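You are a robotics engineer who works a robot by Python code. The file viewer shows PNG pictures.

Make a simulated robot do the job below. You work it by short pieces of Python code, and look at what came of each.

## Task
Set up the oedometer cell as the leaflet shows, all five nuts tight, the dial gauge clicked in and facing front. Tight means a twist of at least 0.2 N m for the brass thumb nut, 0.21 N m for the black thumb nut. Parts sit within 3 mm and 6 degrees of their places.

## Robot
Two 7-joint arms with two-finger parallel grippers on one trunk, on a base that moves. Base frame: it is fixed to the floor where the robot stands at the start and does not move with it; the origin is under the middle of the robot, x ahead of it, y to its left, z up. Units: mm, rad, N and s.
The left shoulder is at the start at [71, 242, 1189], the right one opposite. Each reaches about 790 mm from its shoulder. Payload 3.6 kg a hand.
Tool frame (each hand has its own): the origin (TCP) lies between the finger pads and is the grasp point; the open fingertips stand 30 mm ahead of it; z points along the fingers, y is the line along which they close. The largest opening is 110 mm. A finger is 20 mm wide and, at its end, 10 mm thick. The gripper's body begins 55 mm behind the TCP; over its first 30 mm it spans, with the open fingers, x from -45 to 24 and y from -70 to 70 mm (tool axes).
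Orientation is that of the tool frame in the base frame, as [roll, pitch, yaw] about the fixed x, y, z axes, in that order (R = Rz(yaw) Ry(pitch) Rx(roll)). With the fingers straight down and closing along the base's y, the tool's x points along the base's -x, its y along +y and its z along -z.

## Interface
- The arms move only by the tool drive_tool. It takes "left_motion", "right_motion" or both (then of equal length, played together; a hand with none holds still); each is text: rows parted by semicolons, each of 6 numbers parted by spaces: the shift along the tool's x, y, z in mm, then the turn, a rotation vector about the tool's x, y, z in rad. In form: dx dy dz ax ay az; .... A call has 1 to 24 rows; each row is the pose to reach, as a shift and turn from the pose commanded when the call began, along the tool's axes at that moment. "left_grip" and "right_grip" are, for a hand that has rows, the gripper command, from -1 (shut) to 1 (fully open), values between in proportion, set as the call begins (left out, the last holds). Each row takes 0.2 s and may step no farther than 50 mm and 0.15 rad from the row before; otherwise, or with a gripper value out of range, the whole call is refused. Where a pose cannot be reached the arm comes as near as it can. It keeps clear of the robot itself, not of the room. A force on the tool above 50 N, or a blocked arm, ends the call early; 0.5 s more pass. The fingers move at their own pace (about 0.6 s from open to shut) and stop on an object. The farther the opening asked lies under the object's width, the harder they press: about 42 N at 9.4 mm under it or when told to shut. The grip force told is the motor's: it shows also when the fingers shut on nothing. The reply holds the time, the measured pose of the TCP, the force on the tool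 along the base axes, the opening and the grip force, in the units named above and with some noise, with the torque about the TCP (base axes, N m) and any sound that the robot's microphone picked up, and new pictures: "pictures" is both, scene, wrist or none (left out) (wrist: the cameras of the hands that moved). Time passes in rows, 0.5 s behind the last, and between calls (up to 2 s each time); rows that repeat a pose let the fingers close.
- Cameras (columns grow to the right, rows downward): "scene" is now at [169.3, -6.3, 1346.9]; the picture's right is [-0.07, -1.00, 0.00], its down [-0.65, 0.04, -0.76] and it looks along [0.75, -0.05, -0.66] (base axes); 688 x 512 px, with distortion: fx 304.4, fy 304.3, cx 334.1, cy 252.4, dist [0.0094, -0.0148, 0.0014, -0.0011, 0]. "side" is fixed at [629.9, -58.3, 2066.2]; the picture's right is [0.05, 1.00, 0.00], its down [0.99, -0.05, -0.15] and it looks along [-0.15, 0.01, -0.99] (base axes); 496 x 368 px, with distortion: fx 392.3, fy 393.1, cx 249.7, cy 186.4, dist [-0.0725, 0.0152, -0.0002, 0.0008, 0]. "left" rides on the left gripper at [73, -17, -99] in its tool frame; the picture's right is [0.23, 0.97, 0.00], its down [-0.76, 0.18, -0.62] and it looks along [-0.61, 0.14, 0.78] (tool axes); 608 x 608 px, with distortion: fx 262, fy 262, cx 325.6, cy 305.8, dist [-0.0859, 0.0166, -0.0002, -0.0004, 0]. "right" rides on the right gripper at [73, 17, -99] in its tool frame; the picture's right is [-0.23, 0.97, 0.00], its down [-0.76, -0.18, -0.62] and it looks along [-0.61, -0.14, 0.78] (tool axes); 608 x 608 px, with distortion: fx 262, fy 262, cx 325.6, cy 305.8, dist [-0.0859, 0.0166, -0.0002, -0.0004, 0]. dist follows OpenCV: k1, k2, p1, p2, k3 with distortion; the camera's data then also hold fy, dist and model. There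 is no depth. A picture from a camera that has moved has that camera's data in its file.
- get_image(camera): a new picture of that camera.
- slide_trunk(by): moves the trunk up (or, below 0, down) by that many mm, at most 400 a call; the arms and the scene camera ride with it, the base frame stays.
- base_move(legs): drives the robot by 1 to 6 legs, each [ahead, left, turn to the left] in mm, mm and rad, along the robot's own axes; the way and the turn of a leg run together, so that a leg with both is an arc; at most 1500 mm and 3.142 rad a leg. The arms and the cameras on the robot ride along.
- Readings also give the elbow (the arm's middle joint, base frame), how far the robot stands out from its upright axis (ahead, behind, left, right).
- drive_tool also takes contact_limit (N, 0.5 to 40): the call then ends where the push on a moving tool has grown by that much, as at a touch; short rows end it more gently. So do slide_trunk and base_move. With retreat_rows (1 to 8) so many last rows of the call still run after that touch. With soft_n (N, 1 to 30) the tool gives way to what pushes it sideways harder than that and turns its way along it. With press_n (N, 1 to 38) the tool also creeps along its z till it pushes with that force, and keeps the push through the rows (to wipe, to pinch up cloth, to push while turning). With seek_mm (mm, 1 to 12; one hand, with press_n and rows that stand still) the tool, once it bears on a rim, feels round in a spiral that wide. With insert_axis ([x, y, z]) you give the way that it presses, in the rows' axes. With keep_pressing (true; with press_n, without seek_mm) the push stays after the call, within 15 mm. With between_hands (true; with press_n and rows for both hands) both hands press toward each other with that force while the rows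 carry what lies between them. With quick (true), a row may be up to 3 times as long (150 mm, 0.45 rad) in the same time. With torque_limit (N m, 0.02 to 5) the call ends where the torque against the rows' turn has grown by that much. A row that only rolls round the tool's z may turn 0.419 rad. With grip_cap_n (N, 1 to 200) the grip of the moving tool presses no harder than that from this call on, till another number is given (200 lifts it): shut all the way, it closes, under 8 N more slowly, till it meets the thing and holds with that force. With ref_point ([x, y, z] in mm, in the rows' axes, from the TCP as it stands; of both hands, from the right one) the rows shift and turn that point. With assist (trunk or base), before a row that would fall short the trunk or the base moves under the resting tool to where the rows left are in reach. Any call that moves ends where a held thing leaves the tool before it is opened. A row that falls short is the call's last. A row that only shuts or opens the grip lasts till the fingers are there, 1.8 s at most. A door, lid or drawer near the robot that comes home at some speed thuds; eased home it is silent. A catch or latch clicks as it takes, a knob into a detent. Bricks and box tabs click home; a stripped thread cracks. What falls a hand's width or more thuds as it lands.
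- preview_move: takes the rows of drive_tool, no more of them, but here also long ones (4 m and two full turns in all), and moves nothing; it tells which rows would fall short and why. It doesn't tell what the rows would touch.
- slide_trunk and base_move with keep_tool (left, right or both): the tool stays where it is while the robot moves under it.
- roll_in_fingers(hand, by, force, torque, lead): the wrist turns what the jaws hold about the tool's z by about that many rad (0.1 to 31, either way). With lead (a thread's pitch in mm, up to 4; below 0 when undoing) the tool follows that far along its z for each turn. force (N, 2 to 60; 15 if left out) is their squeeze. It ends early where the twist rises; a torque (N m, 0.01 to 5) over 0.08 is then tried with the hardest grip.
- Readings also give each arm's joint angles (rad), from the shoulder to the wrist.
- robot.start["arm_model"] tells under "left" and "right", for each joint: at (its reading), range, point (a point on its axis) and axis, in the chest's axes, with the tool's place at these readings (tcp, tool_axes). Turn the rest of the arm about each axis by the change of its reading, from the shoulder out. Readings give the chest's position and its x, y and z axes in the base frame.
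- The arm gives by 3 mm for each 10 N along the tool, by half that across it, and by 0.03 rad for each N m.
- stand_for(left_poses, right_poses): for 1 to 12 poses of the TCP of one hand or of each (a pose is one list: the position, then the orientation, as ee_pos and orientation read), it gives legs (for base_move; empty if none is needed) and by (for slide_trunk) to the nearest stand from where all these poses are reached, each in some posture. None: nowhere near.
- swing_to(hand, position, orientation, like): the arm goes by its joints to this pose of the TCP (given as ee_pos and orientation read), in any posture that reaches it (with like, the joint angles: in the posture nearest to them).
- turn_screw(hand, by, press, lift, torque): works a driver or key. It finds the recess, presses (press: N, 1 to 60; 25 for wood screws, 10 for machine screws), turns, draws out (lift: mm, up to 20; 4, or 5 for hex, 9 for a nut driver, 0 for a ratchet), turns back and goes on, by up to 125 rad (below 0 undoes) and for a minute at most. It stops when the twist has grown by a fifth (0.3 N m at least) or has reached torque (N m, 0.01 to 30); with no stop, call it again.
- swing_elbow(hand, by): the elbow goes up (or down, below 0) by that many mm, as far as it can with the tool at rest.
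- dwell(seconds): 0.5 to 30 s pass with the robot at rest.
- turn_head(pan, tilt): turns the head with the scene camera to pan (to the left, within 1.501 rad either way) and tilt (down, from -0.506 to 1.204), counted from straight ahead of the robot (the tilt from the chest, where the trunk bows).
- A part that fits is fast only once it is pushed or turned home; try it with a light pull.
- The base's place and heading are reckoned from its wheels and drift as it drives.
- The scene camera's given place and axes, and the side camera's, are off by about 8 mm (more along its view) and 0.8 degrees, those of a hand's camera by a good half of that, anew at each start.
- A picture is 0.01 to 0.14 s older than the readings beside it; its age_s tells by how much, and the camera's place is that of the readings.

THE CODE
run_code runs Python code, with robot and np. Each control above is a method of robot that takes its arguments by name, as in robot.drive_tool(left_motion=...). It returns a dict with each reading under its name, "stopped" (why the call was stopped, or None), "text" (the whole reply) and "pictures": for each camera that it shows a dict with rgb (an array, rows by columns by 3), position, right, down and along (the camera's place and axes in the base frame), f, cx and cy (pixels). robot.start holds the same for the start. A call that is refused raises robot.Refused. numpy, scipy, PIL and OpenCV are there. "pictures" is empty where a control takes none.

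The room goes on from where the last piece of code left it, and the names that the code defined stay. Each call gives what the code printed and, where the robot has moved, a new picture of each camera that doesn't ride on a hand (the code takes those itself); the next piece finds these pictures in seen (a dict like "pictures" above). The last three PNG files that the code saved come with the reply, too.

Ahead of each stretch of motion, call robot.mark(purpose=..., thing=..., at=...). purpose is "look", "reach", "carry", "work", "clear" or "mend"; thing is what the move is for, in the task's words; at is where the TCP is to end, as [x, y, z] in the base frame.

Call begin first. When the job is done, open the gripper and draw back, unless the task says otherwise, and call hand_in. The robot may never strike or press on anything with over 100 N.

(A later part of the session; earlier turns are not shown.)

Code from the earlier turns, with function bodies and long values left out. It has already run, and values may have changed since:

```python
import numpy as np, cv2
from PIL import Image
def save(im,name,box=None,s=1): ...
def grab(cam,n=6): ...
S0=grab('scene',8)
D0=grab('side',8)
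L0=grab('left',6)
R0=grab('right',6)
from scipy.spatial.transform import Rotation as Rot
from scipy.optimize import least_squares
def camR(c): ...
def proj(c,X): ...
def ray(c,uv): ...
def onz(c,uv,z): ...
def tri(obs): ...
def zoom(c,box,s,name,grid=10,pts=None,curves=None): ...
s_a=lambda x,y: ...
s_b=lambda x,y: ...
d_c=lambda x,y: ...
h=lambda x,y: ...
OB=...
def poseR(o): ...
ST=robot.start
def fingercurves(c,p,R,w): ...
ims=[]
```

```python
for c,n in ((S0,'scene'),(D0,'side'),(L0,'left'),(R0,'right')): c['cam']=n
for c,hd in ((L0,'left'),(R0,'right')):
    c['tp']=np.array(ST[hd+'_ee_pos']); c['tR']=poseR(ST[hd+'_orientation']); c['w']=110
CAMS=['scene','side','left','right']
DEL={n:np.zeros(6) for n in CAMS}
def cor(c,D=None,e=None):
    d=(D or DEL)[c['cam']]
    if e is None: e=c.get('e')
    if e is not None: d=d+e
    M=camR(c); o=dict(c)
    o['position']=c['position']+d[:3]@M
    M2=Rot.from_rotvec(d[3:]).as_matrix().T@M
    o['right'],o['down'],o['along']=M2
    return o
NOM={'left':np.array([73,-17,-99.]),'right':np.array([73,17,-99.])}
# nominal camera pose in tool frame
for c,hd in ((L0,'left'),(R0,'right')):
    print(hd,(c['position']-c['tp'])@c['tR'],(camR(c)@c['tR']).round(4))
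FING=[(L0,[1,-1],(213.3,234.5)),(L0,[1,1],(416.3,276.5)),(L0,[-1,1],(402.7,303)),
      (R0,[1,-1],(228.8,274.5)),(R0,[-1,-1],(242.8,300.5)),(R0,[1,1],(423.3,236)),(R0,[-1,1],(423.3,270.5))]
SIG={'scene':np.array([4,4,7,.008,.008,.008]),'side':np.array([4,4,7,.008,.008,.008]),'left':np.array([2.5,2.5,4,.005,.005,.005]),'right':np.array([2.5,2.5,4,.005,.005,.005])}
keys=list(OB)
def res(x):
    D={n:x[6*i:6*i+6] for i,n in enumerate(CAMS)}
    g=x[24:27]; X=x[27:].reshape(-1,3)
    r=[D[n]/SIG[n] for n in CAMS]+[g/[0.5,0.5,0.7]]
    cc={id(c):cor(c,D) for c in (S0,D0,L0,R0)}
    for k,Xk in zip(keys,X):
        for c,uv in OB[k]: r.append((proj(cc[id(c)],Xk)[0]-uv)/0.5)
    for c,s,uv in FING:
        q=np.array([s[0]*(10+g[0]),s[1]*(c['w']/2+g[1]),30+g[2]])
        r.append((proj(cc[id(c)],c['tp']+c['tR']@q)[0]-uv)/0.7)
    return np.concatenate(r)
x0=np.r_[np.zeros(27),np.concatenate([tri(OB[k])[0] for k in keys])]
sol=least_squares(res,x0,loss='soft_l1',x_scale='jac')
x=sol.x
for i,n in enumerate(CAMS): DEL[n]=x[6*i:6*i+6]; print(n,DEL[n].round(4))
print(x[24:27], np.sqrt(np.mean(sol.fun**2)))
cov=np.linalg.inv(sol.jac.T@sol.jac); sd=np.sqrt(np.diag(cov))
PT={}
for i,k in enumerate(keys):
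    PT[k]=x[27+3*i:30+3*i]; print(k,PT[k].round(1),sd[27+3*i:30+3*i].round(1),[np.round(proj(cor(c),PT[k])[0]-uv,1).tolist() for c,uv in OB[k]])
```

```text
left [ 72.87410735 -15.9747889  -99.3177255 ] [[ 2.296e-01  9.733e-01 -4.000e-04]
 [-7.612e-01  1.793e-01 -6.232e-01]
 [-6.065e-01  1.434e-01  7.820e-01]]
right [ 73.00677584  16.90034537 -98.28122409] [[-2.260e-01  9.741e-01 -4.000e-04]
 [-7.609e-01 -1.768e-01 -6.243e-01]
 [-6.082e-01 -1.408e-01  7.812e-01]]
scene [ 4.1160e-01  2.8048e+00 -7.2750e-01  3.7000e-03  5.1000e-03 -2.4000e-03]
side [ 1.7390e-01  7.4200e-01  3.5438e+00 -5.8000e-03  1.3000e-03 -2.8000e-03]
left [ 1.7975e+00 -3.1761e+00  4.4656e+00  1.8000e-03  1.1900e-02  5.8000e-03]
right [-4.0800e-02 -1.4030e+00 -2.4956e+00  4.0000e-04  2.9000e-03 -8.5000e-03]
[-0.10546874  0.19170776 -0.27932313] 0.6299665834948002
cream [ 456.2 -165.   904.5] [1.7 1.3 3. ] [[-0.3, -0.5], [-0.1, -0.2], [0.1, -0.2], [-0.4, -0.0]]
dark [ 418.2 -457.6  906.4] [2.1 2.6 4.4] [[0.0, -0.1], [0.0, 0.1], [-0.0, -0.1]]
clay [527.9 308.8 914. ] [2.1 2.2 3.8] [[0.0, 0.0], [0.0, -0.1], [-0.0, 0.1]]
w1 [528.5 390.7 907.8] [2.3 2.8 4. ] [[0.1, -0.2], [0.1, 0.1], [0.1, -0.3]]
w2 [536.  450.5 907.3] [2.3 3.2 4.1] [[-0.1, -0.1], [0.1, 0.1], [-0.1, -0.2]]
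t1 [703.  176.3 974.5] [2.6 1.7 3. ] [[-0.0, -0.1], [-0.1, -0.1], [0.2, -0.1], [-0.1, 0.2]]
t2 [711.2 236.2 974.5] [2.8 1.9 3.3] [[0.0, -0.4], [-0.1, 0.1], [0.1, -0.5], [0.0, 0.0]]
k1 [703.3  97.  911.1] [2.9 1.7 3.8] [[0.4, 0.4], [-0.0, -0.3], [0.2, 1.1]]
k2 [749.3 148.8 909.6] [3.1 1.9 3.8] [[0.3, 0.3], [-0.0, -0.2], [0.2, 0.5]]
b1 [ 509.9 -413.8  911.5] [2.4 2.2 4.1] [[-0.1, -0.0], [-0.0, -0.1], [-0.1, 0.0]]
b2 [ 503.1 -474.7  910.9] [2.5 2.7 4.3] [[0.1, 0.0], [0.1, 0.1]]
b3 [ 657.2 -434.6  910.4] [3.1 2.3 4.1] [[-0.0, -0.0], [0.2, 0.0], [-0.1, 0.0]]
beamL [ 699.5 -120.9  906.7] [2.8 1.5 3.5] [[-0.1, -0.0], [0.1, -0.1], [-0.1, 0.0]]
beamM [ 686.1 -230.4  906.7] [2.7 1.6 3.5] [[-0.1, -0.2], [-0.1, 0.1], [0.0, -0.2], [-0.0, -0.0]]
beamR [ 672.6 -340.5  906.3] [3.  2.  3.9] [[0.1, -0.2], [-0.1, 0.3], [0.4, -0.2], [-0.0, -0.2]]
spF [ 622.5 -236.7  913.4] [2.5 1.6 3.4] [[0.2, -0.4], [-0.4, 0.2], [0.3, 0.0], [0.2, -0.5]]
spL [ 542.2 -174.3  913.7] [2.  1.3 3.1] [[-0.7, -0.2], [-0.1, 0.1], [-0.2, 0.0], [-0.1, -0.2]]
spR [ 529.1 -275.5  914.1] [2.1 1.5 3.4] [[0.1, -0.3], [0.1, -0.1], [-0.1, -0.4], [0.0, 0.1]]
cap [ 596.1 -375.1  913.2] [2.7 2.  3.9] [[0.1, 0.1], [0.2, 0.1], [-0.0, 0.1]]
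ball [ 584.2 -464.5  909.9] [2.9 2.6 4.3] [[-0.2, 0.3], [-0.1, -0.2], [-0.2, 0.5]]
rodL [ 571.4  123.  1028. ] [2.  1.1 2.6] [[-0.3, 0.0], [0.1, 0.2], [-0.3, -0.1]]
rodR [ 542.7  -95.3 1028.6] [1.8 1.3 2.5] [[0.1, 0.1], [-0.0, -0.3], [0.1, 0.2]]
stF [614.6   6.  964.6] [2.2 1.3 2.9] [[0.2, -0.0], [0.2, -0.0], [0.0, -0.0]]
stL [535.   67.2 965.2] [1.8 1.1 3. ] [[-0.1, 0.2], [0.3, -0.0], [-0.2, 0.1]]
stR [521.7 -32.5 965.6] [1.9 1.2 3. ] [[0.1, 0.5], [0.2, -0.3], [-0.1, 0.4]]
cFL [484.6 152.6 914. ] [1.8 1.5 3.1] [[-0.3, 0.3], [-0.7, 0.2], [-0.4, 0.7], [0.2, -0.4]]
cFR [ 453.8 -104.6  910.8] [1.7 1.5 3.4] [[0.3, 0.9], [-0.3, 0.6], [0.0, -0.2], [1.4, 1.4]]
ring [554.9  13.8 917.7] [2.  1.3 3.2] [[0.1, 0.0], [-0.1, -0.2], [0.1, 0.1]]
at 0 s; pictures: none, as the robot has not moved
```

```python
Sc,Dc,Lc,Rc=[cor(c) for c in (S0,D0,L0,R0)]
print('matFL',tri([(Sc,s_a(0,675)),(Dc,d_c(1401,160)),(Lc,h(812,412))]))
print('matFR',tri([(Sc,s_b(1408,793)),(Dc,d_c(268,74)),(Rc,h(290,357))]))
print('matBL',tri([(Sc,s_a(485,172)),(Dc,d_c(1393,535))]))
print('tabFR',tri([(Sc,s_b(1480,828)),(Dc,d_c(243,68)),(Rc,h(275,346))]))
print('tabFL',tri([(Sc,(3,348)),(Dc,d_c(1427,157)),(Lc,h(828,411))]))
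print('leafTR',tri([(Sc,(360+1225/6,100+65/6)),(Dc,d_c(42,712))]))
print('leafBL',tri([(Sc,s_b(170,165)),(Dc,d_c(701,496))]))
print('leafBR',onz(Dc,d_c(222,455),897))
print('glass',onz(Dc,d_c(1275,405),897))
print('gauge',tri([(Sc,s_a(841,420)),(Lc,h(542,447))]))
print('basefront',onz(Dc,d_c(800,45),250),onz(Dc,d_c(800,45),100),onz(Rc,h(600,120),250),onz(Lc,h(520,75),250),tri([(Dc,d_c(690,42)),(Rc,h(540,121))]))
def dn(p,yaw=0): return [float(p[0]),float(p[1]),float(p[2]),np.pi,0,np.pi+yaw]
ya=-0.13
LP=[dn([749,149,930],ya),dn([711,236,990],ya),dn([711,236,1130],ya),dn([536,450,930],ya),dn([555,14,945],ya),dn([571,123,1130],ya),dn([543,-95,1130],ya),dn([620,400,950],ya)]
RP=[dn([686,-230,930],ya),dn([657,-434,930],ya),dn([418,-457,930],ya),dn([456,-165,930],ya),dn([555,14,945],ya),dn([555,14,1100],ya),dn([535,67,980],ya),dn([614,6,980],ya)]
print(robot.stand_for(left_poses=LP,right_poses=RP))
print([robot.get_image(camera='left')['pictures']['left']['position'] for i in range(3)])
save(D0,'a.png',(100,0,400,200),4)
```

```text
matFL (array([492.78764015, 503.465121  , 897.38315473]), [[-2.4, 1.4], [-0.6, 0.1], [-1.0, 1.4]])
matFR (array([ 363.18472957, -506.45714254,  895.80674585]), [[0.4, -0.0], [0.3, 0.2], [-0.4, -0.2]])
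matBL (array([819.27228795, 464.034216  , 892.36682336]), [[-0.5, 0.0], [-0.3, 0.1]])
tabFR (array([ 352.62385853, -532.02193903,  882.71844201]), [[-1.5, 1.3], [1.2, -0.0], [-3.0, 1.9]])
tabFL (array([489.48589699, 536.75559446, 882.14790686]), [[-0.8, 0.5], [-0.2, 0.0], [-0.3, 0.5]])
leafTR (array([ 849.91991732, -571.007061  , 1146.07580635]), [[-0.5, 0.1], [-0.3, -0.2]])
leafBL (array([ 751.39067039, -132.22634334,  888.45444405]), [[0.3, 0.0], [0.3, 0.0]])
leafBR [[ 697.67298387 -547.9379948   897.        ]]
glass [[700.95379568 369.162731   897.        ]]
gauge (array([601.19998461, 212.35128787, 905.8238908 ]), [[0.6, -0.4], [0.6, -0.3]])
basefront [[212.54027473  -9.57032042 250.        ]] [[177.98348709  -5.551127   100.        ]] [[204.32725861 -49.97312091 250.        ]] [[200.08762362  98.04084067 250.        ]] (array([ 174.57840534, -166.09057226,  146.70178517]), [[0.4, -0.3], [-0.5, 0.6]])
{'stopped': None, 'text': 'legs: [[150.0, 75.0, 0.0], [0.0, 0.0, -0.262]]\nby: -200.0', 'legs': [[150.0, 75.0, 0.0], [0.0, 0.0, -0.262]], 'by': -200.0, 'pictures': {}}
[array([ 358.5,  122.7, 1314.5]), array([ 358.5,  122.7, 1314.5]), array([ 358.5,  122.7, 1314.5])]
at 0 s; pictures: scene, side, a.png
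```

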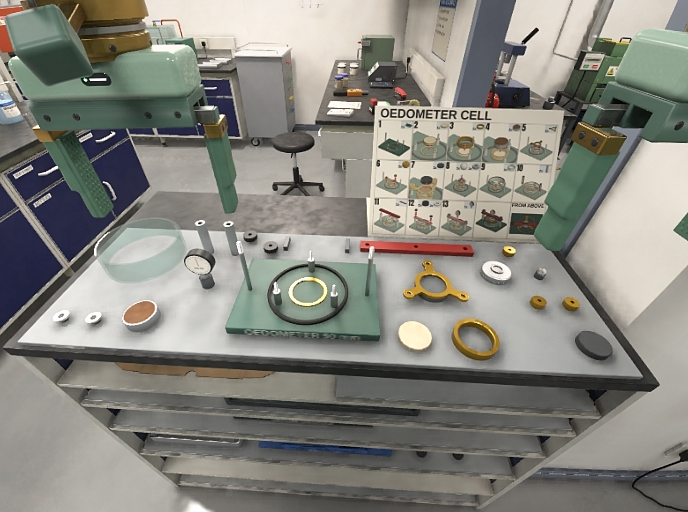

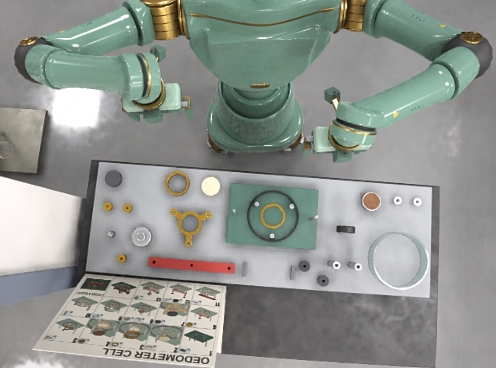

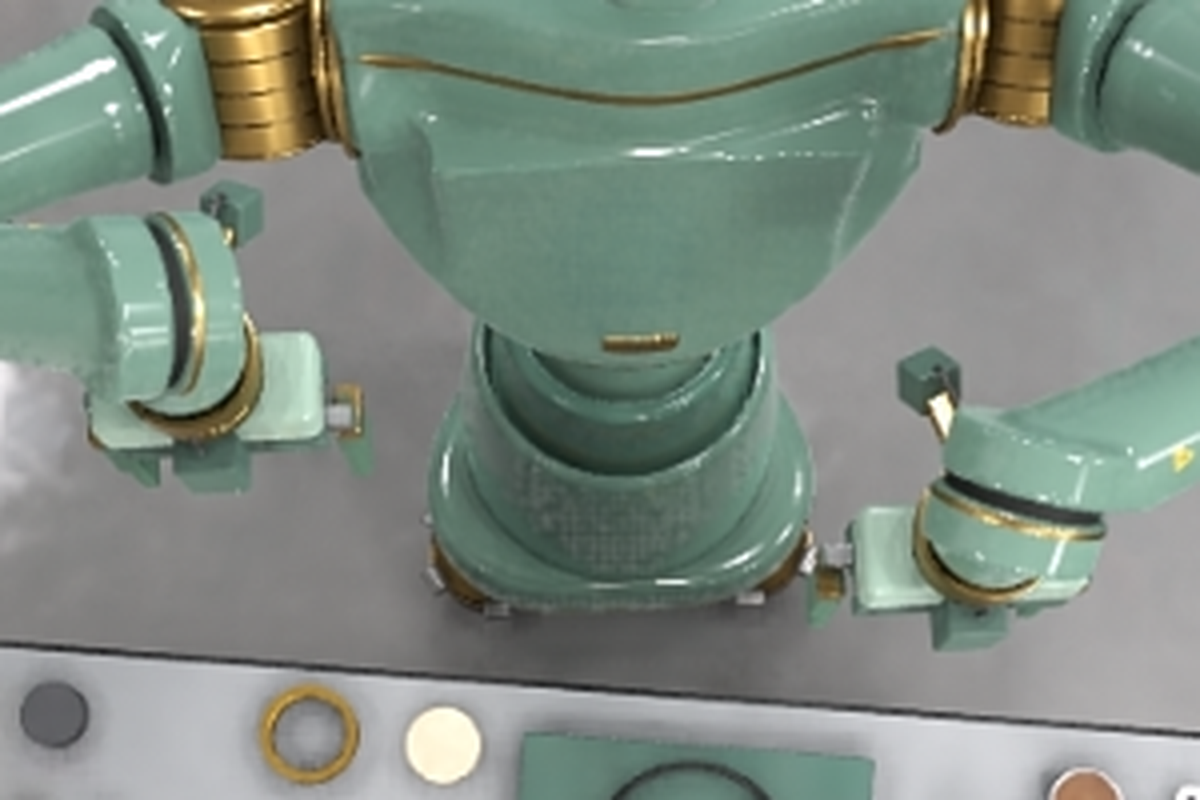

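```python
AM=ST['arm_model']
def fk(hd,q):
    m=AM[hd]; R=np.eye(3); t=np.zeros(3); pts=[]; axs=[]
    for i in range(7):
        a=np.array(m['axis'][i]); a=a/np.linalg.norm(a); p=np.array(m['point'][i])
        pts.append(R@p+t); axs.append(R@a)
        Ri=Rot.from_rotvec(a*(q[i]-m['at'][i])).as_matrix()
        t=R@(p-Ri@p)+t; R=R@Ri
    return R@np.array(m['tcp'])+t, R@np.array(m['tool_axes']).T, np.array(pts), np.array(axs)
CP=np.array(ST['chest position']); CA=np.array(ST['chest axes']).T
for hd in ('left','right'):
    p,R,pts,_=fk(hd,AM[hd]['at']); print(CP+CA@p,(CA@R).round(3),CP+CA@pts[3])
def Rz(a): return Rot.from_euler('z',a).as_matrix()
def RD(yaw): return Rz(yaw)@np.diag([-1,1,-1.])
def ik(hd,p,R,q0,cp,ca,qref=None,wl=1.0):
    pc=ca.T@(np.array(p)-cp); Rc_=ca.T@R
    rg=np.array(AM[hd]['range']); mid=rg.mean(1); hw=(rg[:,1]-rg[:,0])/2
    def f(q):
        pp,RR,_,_=fk(hd,q)
        return np.r_[(pp-pc),300*Rot.from_matrix(RR@Rc_.T).as_rotvec(),wl*((q-mid)/hw)**5,0.3*(q-q0)]
    s=least_squares(f,np.clip(q0,rg[:,0]+1e-3,rg[:,1]-1e-3),bounds=(rg[:,0],rg[:,1]),max_nfev=60)
    return s.x,np.linalg.norm(s.fun[:6]),(cp+ca@fk(hd,s.x)[2][3])
def stand(u,v,h=-0.13,dz=0):
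    t=Rz(-0.13)@[u,v,0]; return Rz(h)@CP+t+[0,0,dz],Rz(h)@CA
for u,v,dz in ((130,60,0),):
    cp,ca=stand(u,v,dz=dz)
    for hd,PP in (('left',LP),('right',RP)):
        for P_ in PP:
            q,e,el=ik(hd,P_[:3],RD(-0.13),np.array(AM[hd]['at']),cp,ca)
            print(hd,P_[:3],q.round(2),round(e,1),el.round(0))
```

```text
[ 431.20616  139.79216 1215.81932] [[-1.    -0.001  0.001]
 [-0.001  1.    -0.001]
 [-0.001 -0.    -1.   ]] [ 292.06052  388.88026 1356.31265]
[ 335.58296 -236.00844 1235.73984] [[-1.    -0.    -0.001]
 [-0.     1.     0.   ]
 [ 0.001  0.    -1.   ]] [ 234.17502 -480.41417 1308.35252]
left [749.0, 149.0, 930.0] [ 1.6   0.46 -1.59  1.19  2.04 -1.76  1.28] 0.0 [ 541.  348. 1154.]
left [711.0, 236.0, 990.0] [ 1.73  0.78 -1.62  1.53  2.17 -1.86  1.34] 0.0 [ 505.  439. 1191.]
left [711.0, 236.0, 1130.0] [ 2.06  0.73 -1.69  1.43  2.54 -2.13  1.44] 0.0 [ 499.  427. 1271.]
left [536.0, 450.0, 930.0] [ 1.67  1.64 -1.77  2.09  1.94 -1.63  0.95] 0.0 [ 287.  583. 1183.]
left [555.0, 14.0, 945.0] [ 1.71  0.3  -1.73  1.83  2.04 -1.69  2.04] 0.0 [ 551.  300. 1182.]
left [571.0, 123.0, 1130.0] [ 2.19  0.63 -1.72  1.94  2.59 -1.91  1.89] 0.0 [ 498.  403. 1309.]
left [543.0, -95.0, 1130.0] [ 2.05 -0.05 -1.54  1.4   2.56 -2.    2.13] 0.0 [ 523.  192. 1292.]
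left [620.0, 400.0, 950.0] [ 1.68  1.33 -1.69  1.87  2.04 -1.72  1.06] 0.0 [ 379.  554. 1182.]
right [686.0, -230.0, 930.0] [ 1.78  0.5  -1.92  1.29 -1.87  1.53 -2.84] 0.0 [ 444. -368. 1197.]
right [657.0, -434.0, 930.0] [ 2.06  0.78 -2.43  1.36 -1.57  1.18 -3.  ] 37.9 [ 376. -440. 1247.]
right [418.0, -457.0, 930.0] [-0.05  1.94 -0.32  2.07 -1.77  1.11 -2.99] 0.0 [ 185. -504. 1285.]
right [456.0, -165.0, 930.0] [ 1.71  0.8  -1.83  2.33 -2.26  1.65 -2.09] 0.0 [ 385. -439. 1180.]
right [555.0, 14.0, 945.0] [ 1.73  0.14 -1.76  1.69 -2.08  1.66 -2.09] 0.0 [ 484. -262. 1188.]
right [555.0, 14.0, 1100.0] [ 2.04  0.15 -1.62  1.65 -1.85  1.88 -2.25] 0.0 [ 468. -262. 1288.]
right [535.0, 67.0, 980.0] [ 1.78 -0.   -1.7   1.65 -2.04  1.73 -2.03] 0.0 [ 489. -216. 1207.]
right [614.0, 6.0, 980.0] [ 1.8   0.1  -1.75  1.46 -1.98  1.7  -2.32] 0.0 [ 485. -250. 1212.]
at 0 s; pictures: none, as the robot has not moved
```

```python
robot.mark(purpose='reach',thing='oedometer cell parts on the bench',at=[441,-257,1235])
r=robot.base_move(legs=[[137,31,-0.13]])
print(r['text'])
LAST=r
def upd(r):
    global LAST
    if 'left_ee_pos' in r or 'right_ee_pos' in r:
        LAST={**LAST,**r}
    return r
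PICS={}
def shot(cam,name,n=3):
    c=grab(cam,n); c['cam']=cam; c['name']=name
    if cam in ('left','right'):
        c['tp']=np.array(LAST[cam+'_ee_pos']); c['tR']=poseR(LAST[cam+'_orientation']); c['w']=LAST[cam+'_grip_width']
    PICS[name]=c; return c
for c,n in ((S0,'S0'),(D0,'D0'),(L0,'L0'),(R0,'R0')): c['name']=n; PICS[n]=c
S1=shot('scene','S1'); L1=shot('left','L1'); R1=shot('right','R1')
for c in (L1,R1): print((c['position']-c['tp'])@c['tR'],(camR(c)@c['tR']).round(4))
zoom(L1,(0,100,608,420),2.4,'a.png',grid=0,pts=proj(cor(L1),list(PT.values())));
zoom(R1,(0,100,608,420),2.4,'b.png',grid=0,pts=proj(cor(R1),list(PT.values())));
zoom(S1,(0,80,688,512),2.2,'c.png',grid=0,pts=proj(cor(S1),list(PT.values())));
```

```text
t: 2.3
left_ee_pos: [581.6, 100.3, 1215.0]
left_orientation: [3.141, 0.0, 3.005]
left_force: [-0.1, 0.0, -0.5]
left_wrist_torque: [0.01, 0.02, -0.01]
left_grip_width: 109.7
left_finger_force: 0.1
left_joint angles: [2.381, 0.578, -1.735, 1.737, 2.857, -2.082, 1.854]
left_elbow: [478.9, 366.2, 1355.7]
right_ee_pos: [435.1, -259.3, 1234.2]
right_orientation: [3.141, -0.001, 3.003]
right_force: [-0.2, 0.4, -0.3]
right_wrist_torque: [-0.04, 0.02, 0.0]
right_grip_width: 110.1
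right_finger_force: 0.0
right_joint angles: [2.325, 0.962, -1.428, 2.079, -1.899, 2.498, -2.861]
right_elbow: [298.6, -490.7, 1307.3]
trunk travel left (down, up): [-305.0, 458.0]
robot x, y, heading: [137.1, 27.0, -0.14]
stands out: [487.0, 304.0, 455.0, 548.0]
chest position: [186.2, 15.4, 1192.1]
chest axes: [[0.9803, -0.1357, -0.1433], [0.1372, 0.9905, 0.0004], [0.1419, -0.02, 0.9897]]
head pan, tilt: [-0.068, 0.714]
[ 74.57042263 -15.54063131 -99.20922763] [[ 0.2273  0.9738  0.002 ]
 [-0.7612  0.179  -0.6234]
 [-0.6074  0.1402  0.7819]]
[  72.7610944    17.89270576 -100.71670279] [[-2.256e-01  9.742e-01  5.000e-04]
 [-7.620e-01 -1.761e-01 -6.232e-01]
 [-6.070e-01 -1.410e-01  7.821e-01]]
at 2 s; pictures: scene, side, a.png, b.png, c.png
```

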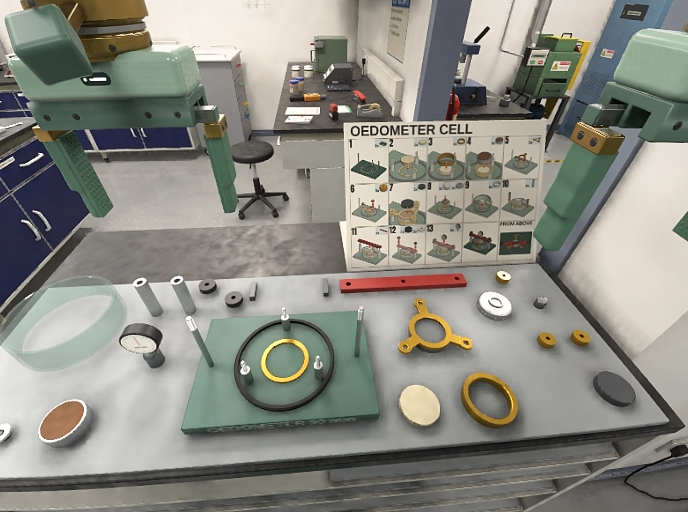

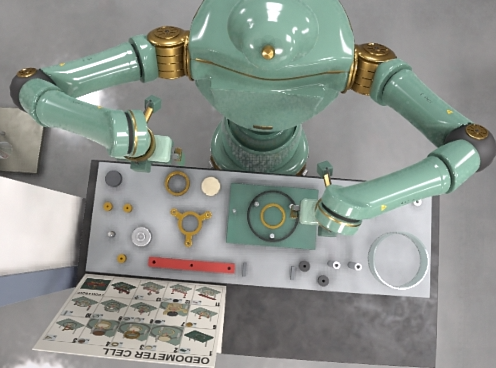

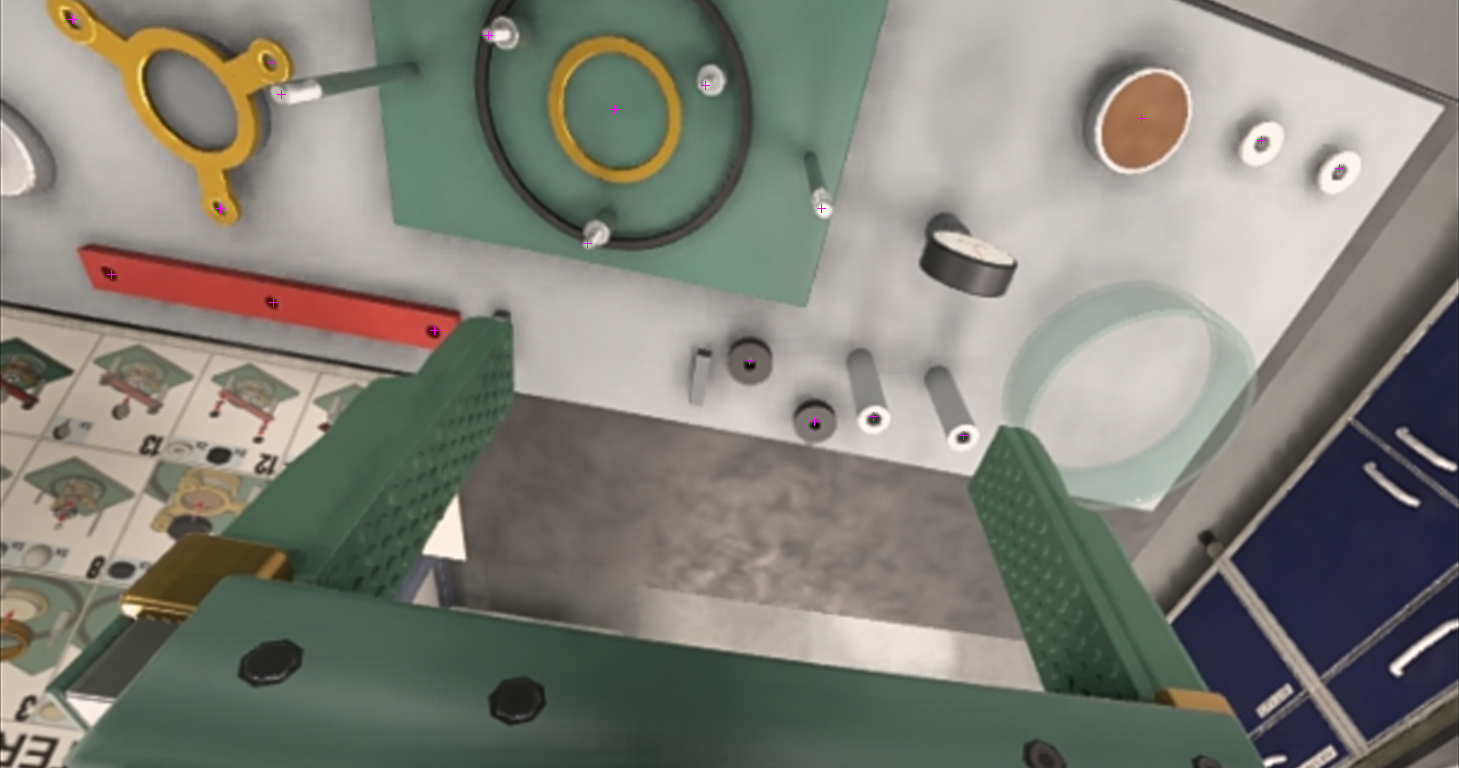

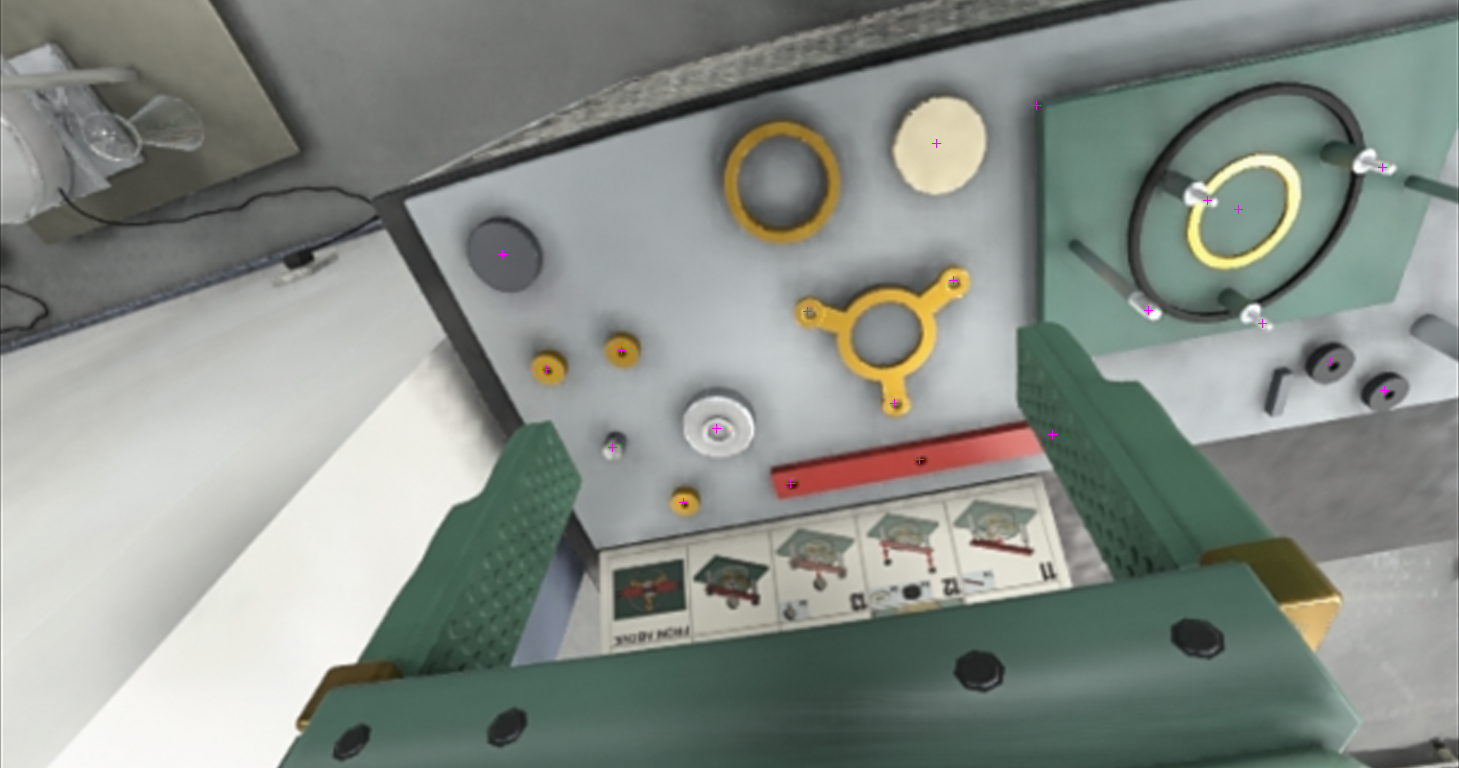

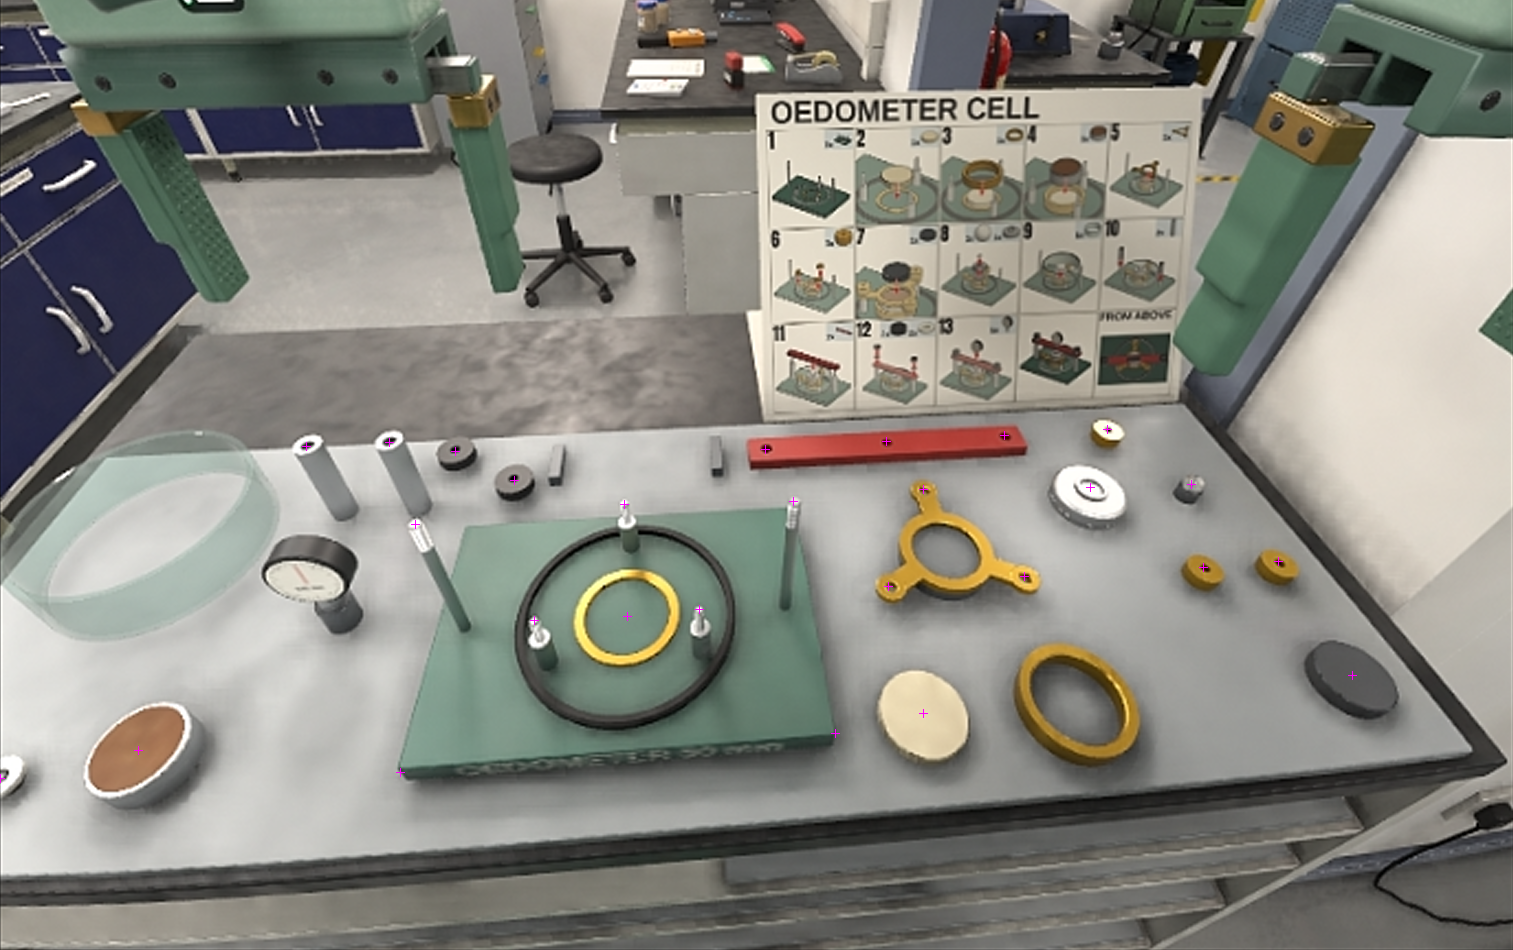

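```python
def rel(a,b): return ((b['position']-a['position'])@camR(a).T).round(2), Rot.from_matrix(camR(a)@camR(b).T).as_rotvec().round(4)
print(rel(S0,L0),rel(S1,L1)); print(rel(S0,R0),rel(S1,R1)); print(rel(L0,R0),rel(L1,R1))
print(S1['position'],S1['right'],seen['scene']['position'],r['pictures']['scene']['position'])
S1=shot('scene','S1',10)
zoom(S1,(342,120,448,228),10,'a.png',grid=0);
zoom(S1,(440,120,546,228),10,'b.png',grid=0);
zoom(S1,(342,218,546,275),7,'c.png',grid=0);
```

```text
(array([-141.48,  -93.54,  157.23]), array([-0.302 ,  0.2679,  2.8991])) (array([-141.66,  -92.49,  156.83]), array([-0.3006,  0.2661,  2.8981]))
(array([206.97, -60.82,  90.38]), array([-0.1705, -0.277 , -3.0091])) (array([206.61, -62.13,  89.86]), array([-0.1691, -0.2788, -3.0082]))
(array([-312.03, -121.92, -121.36]), array([-0.0005, -0.2869,  0.3579])) (array([-312.26, -119.94, -121.68]), array([ 0.0018, -0.2849,  0.3598]))
[ 301.4   -7.2 1347. ] [-2.038e-01 -9.790e-01 -4.000e-04] [ 301.4   -7.2 1347. ] [ 301.4   -7.2 1347. ]
at 2 s; pictures: a.png, b.png, c.png
```

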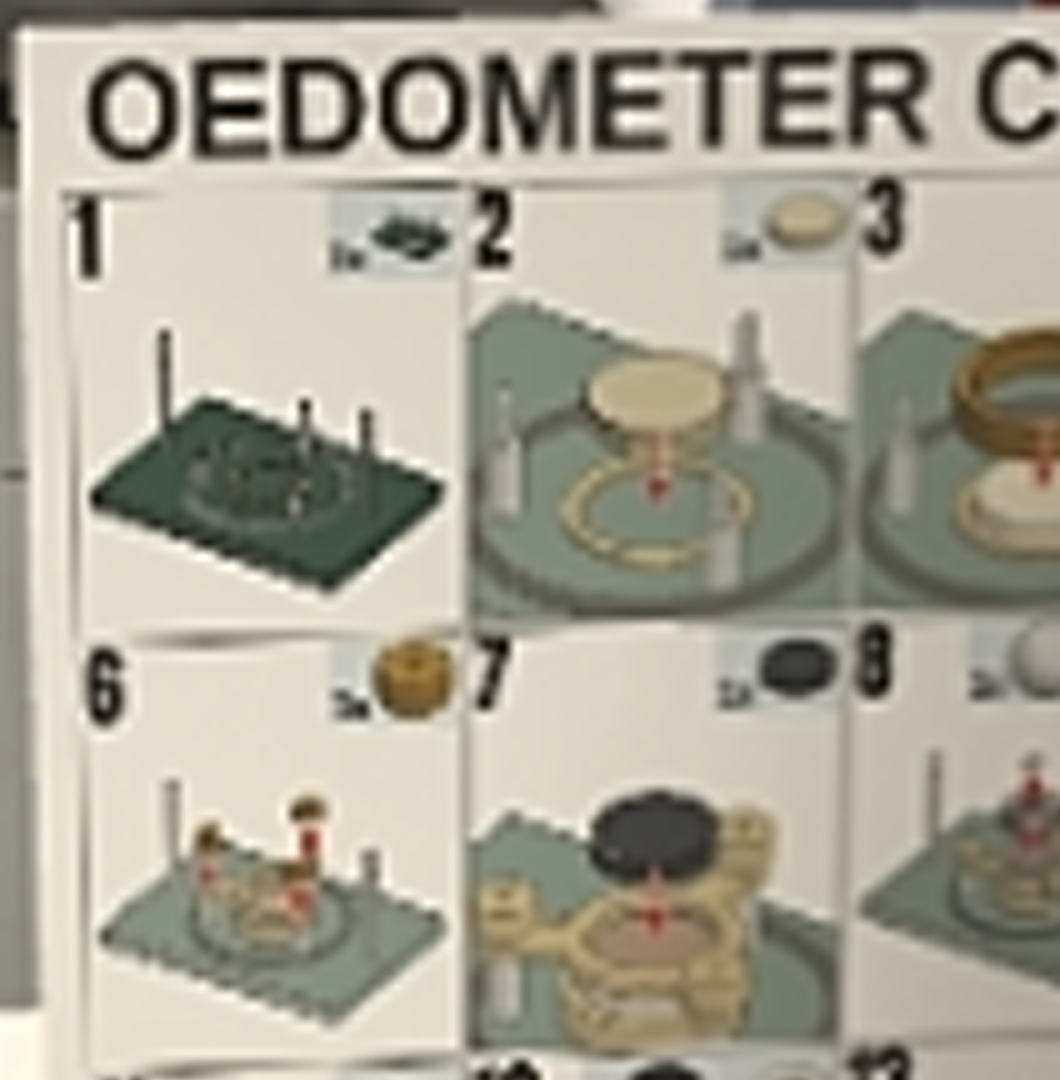

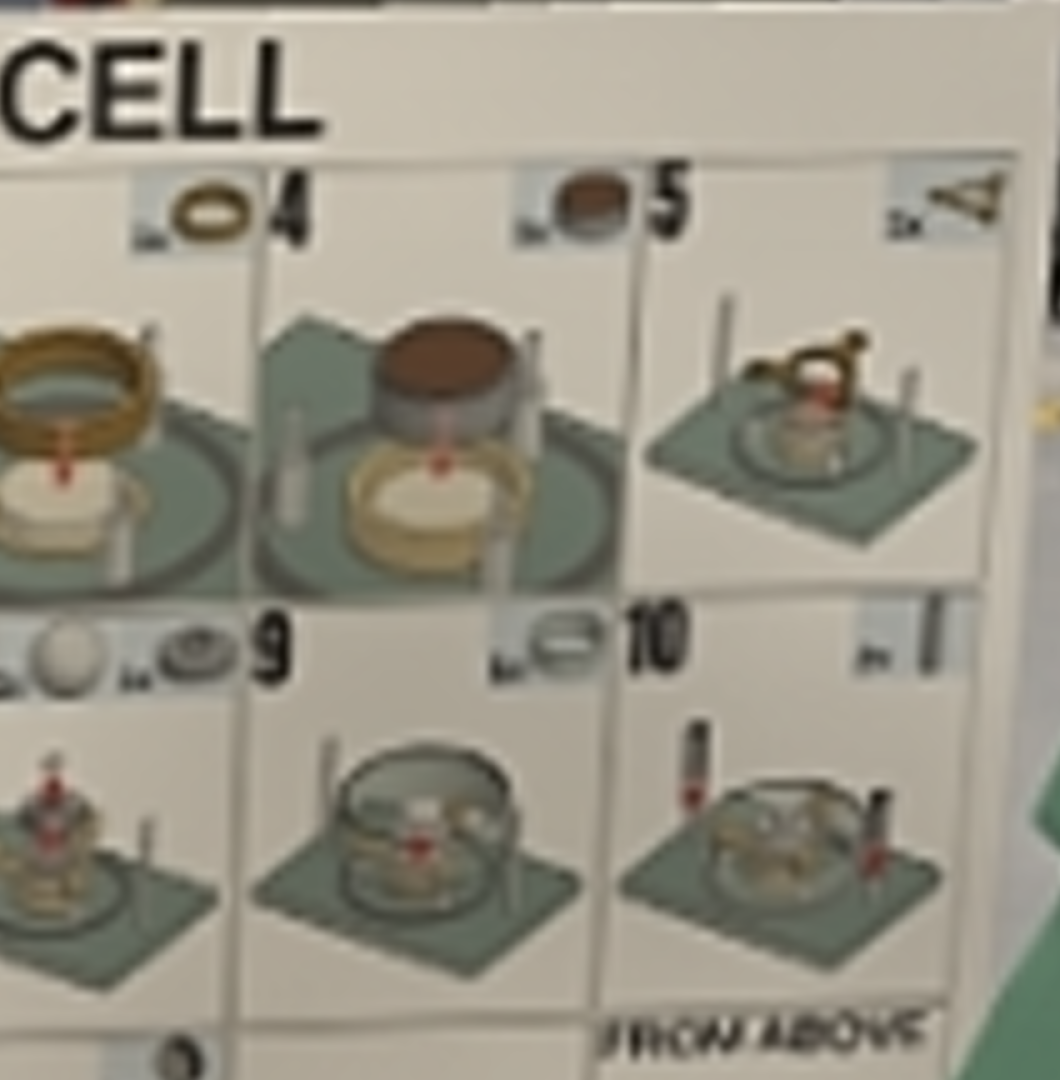

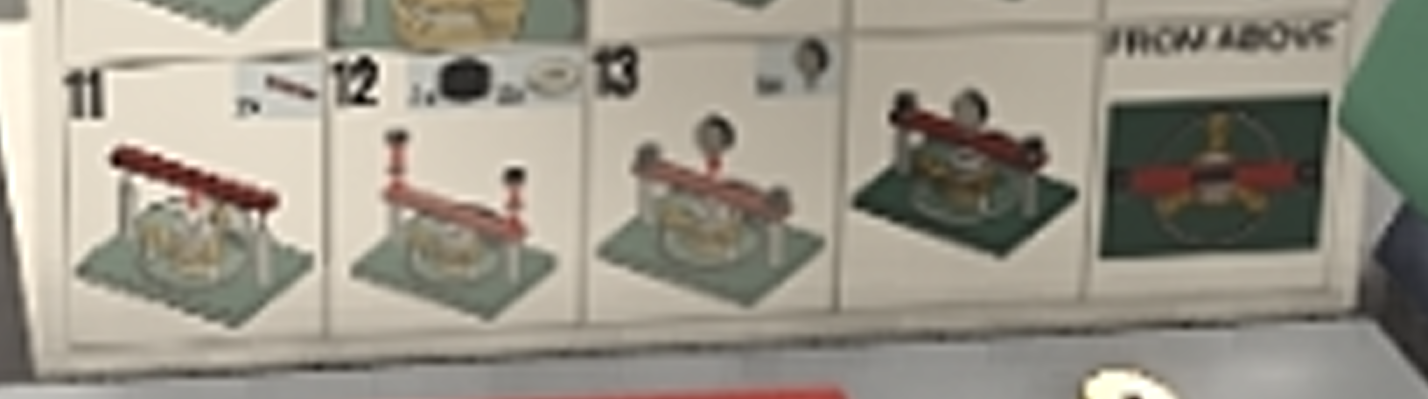

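```python
zoom(S1,(180,295,390,445),7,'a.png');
zoom(S1,(385,280,545,440),7,'b.png');
zoom(R1,(285,30,425,185),7,'c.png');
```

```text
at 2 s; pictures: a.png, b.png, c.png
```

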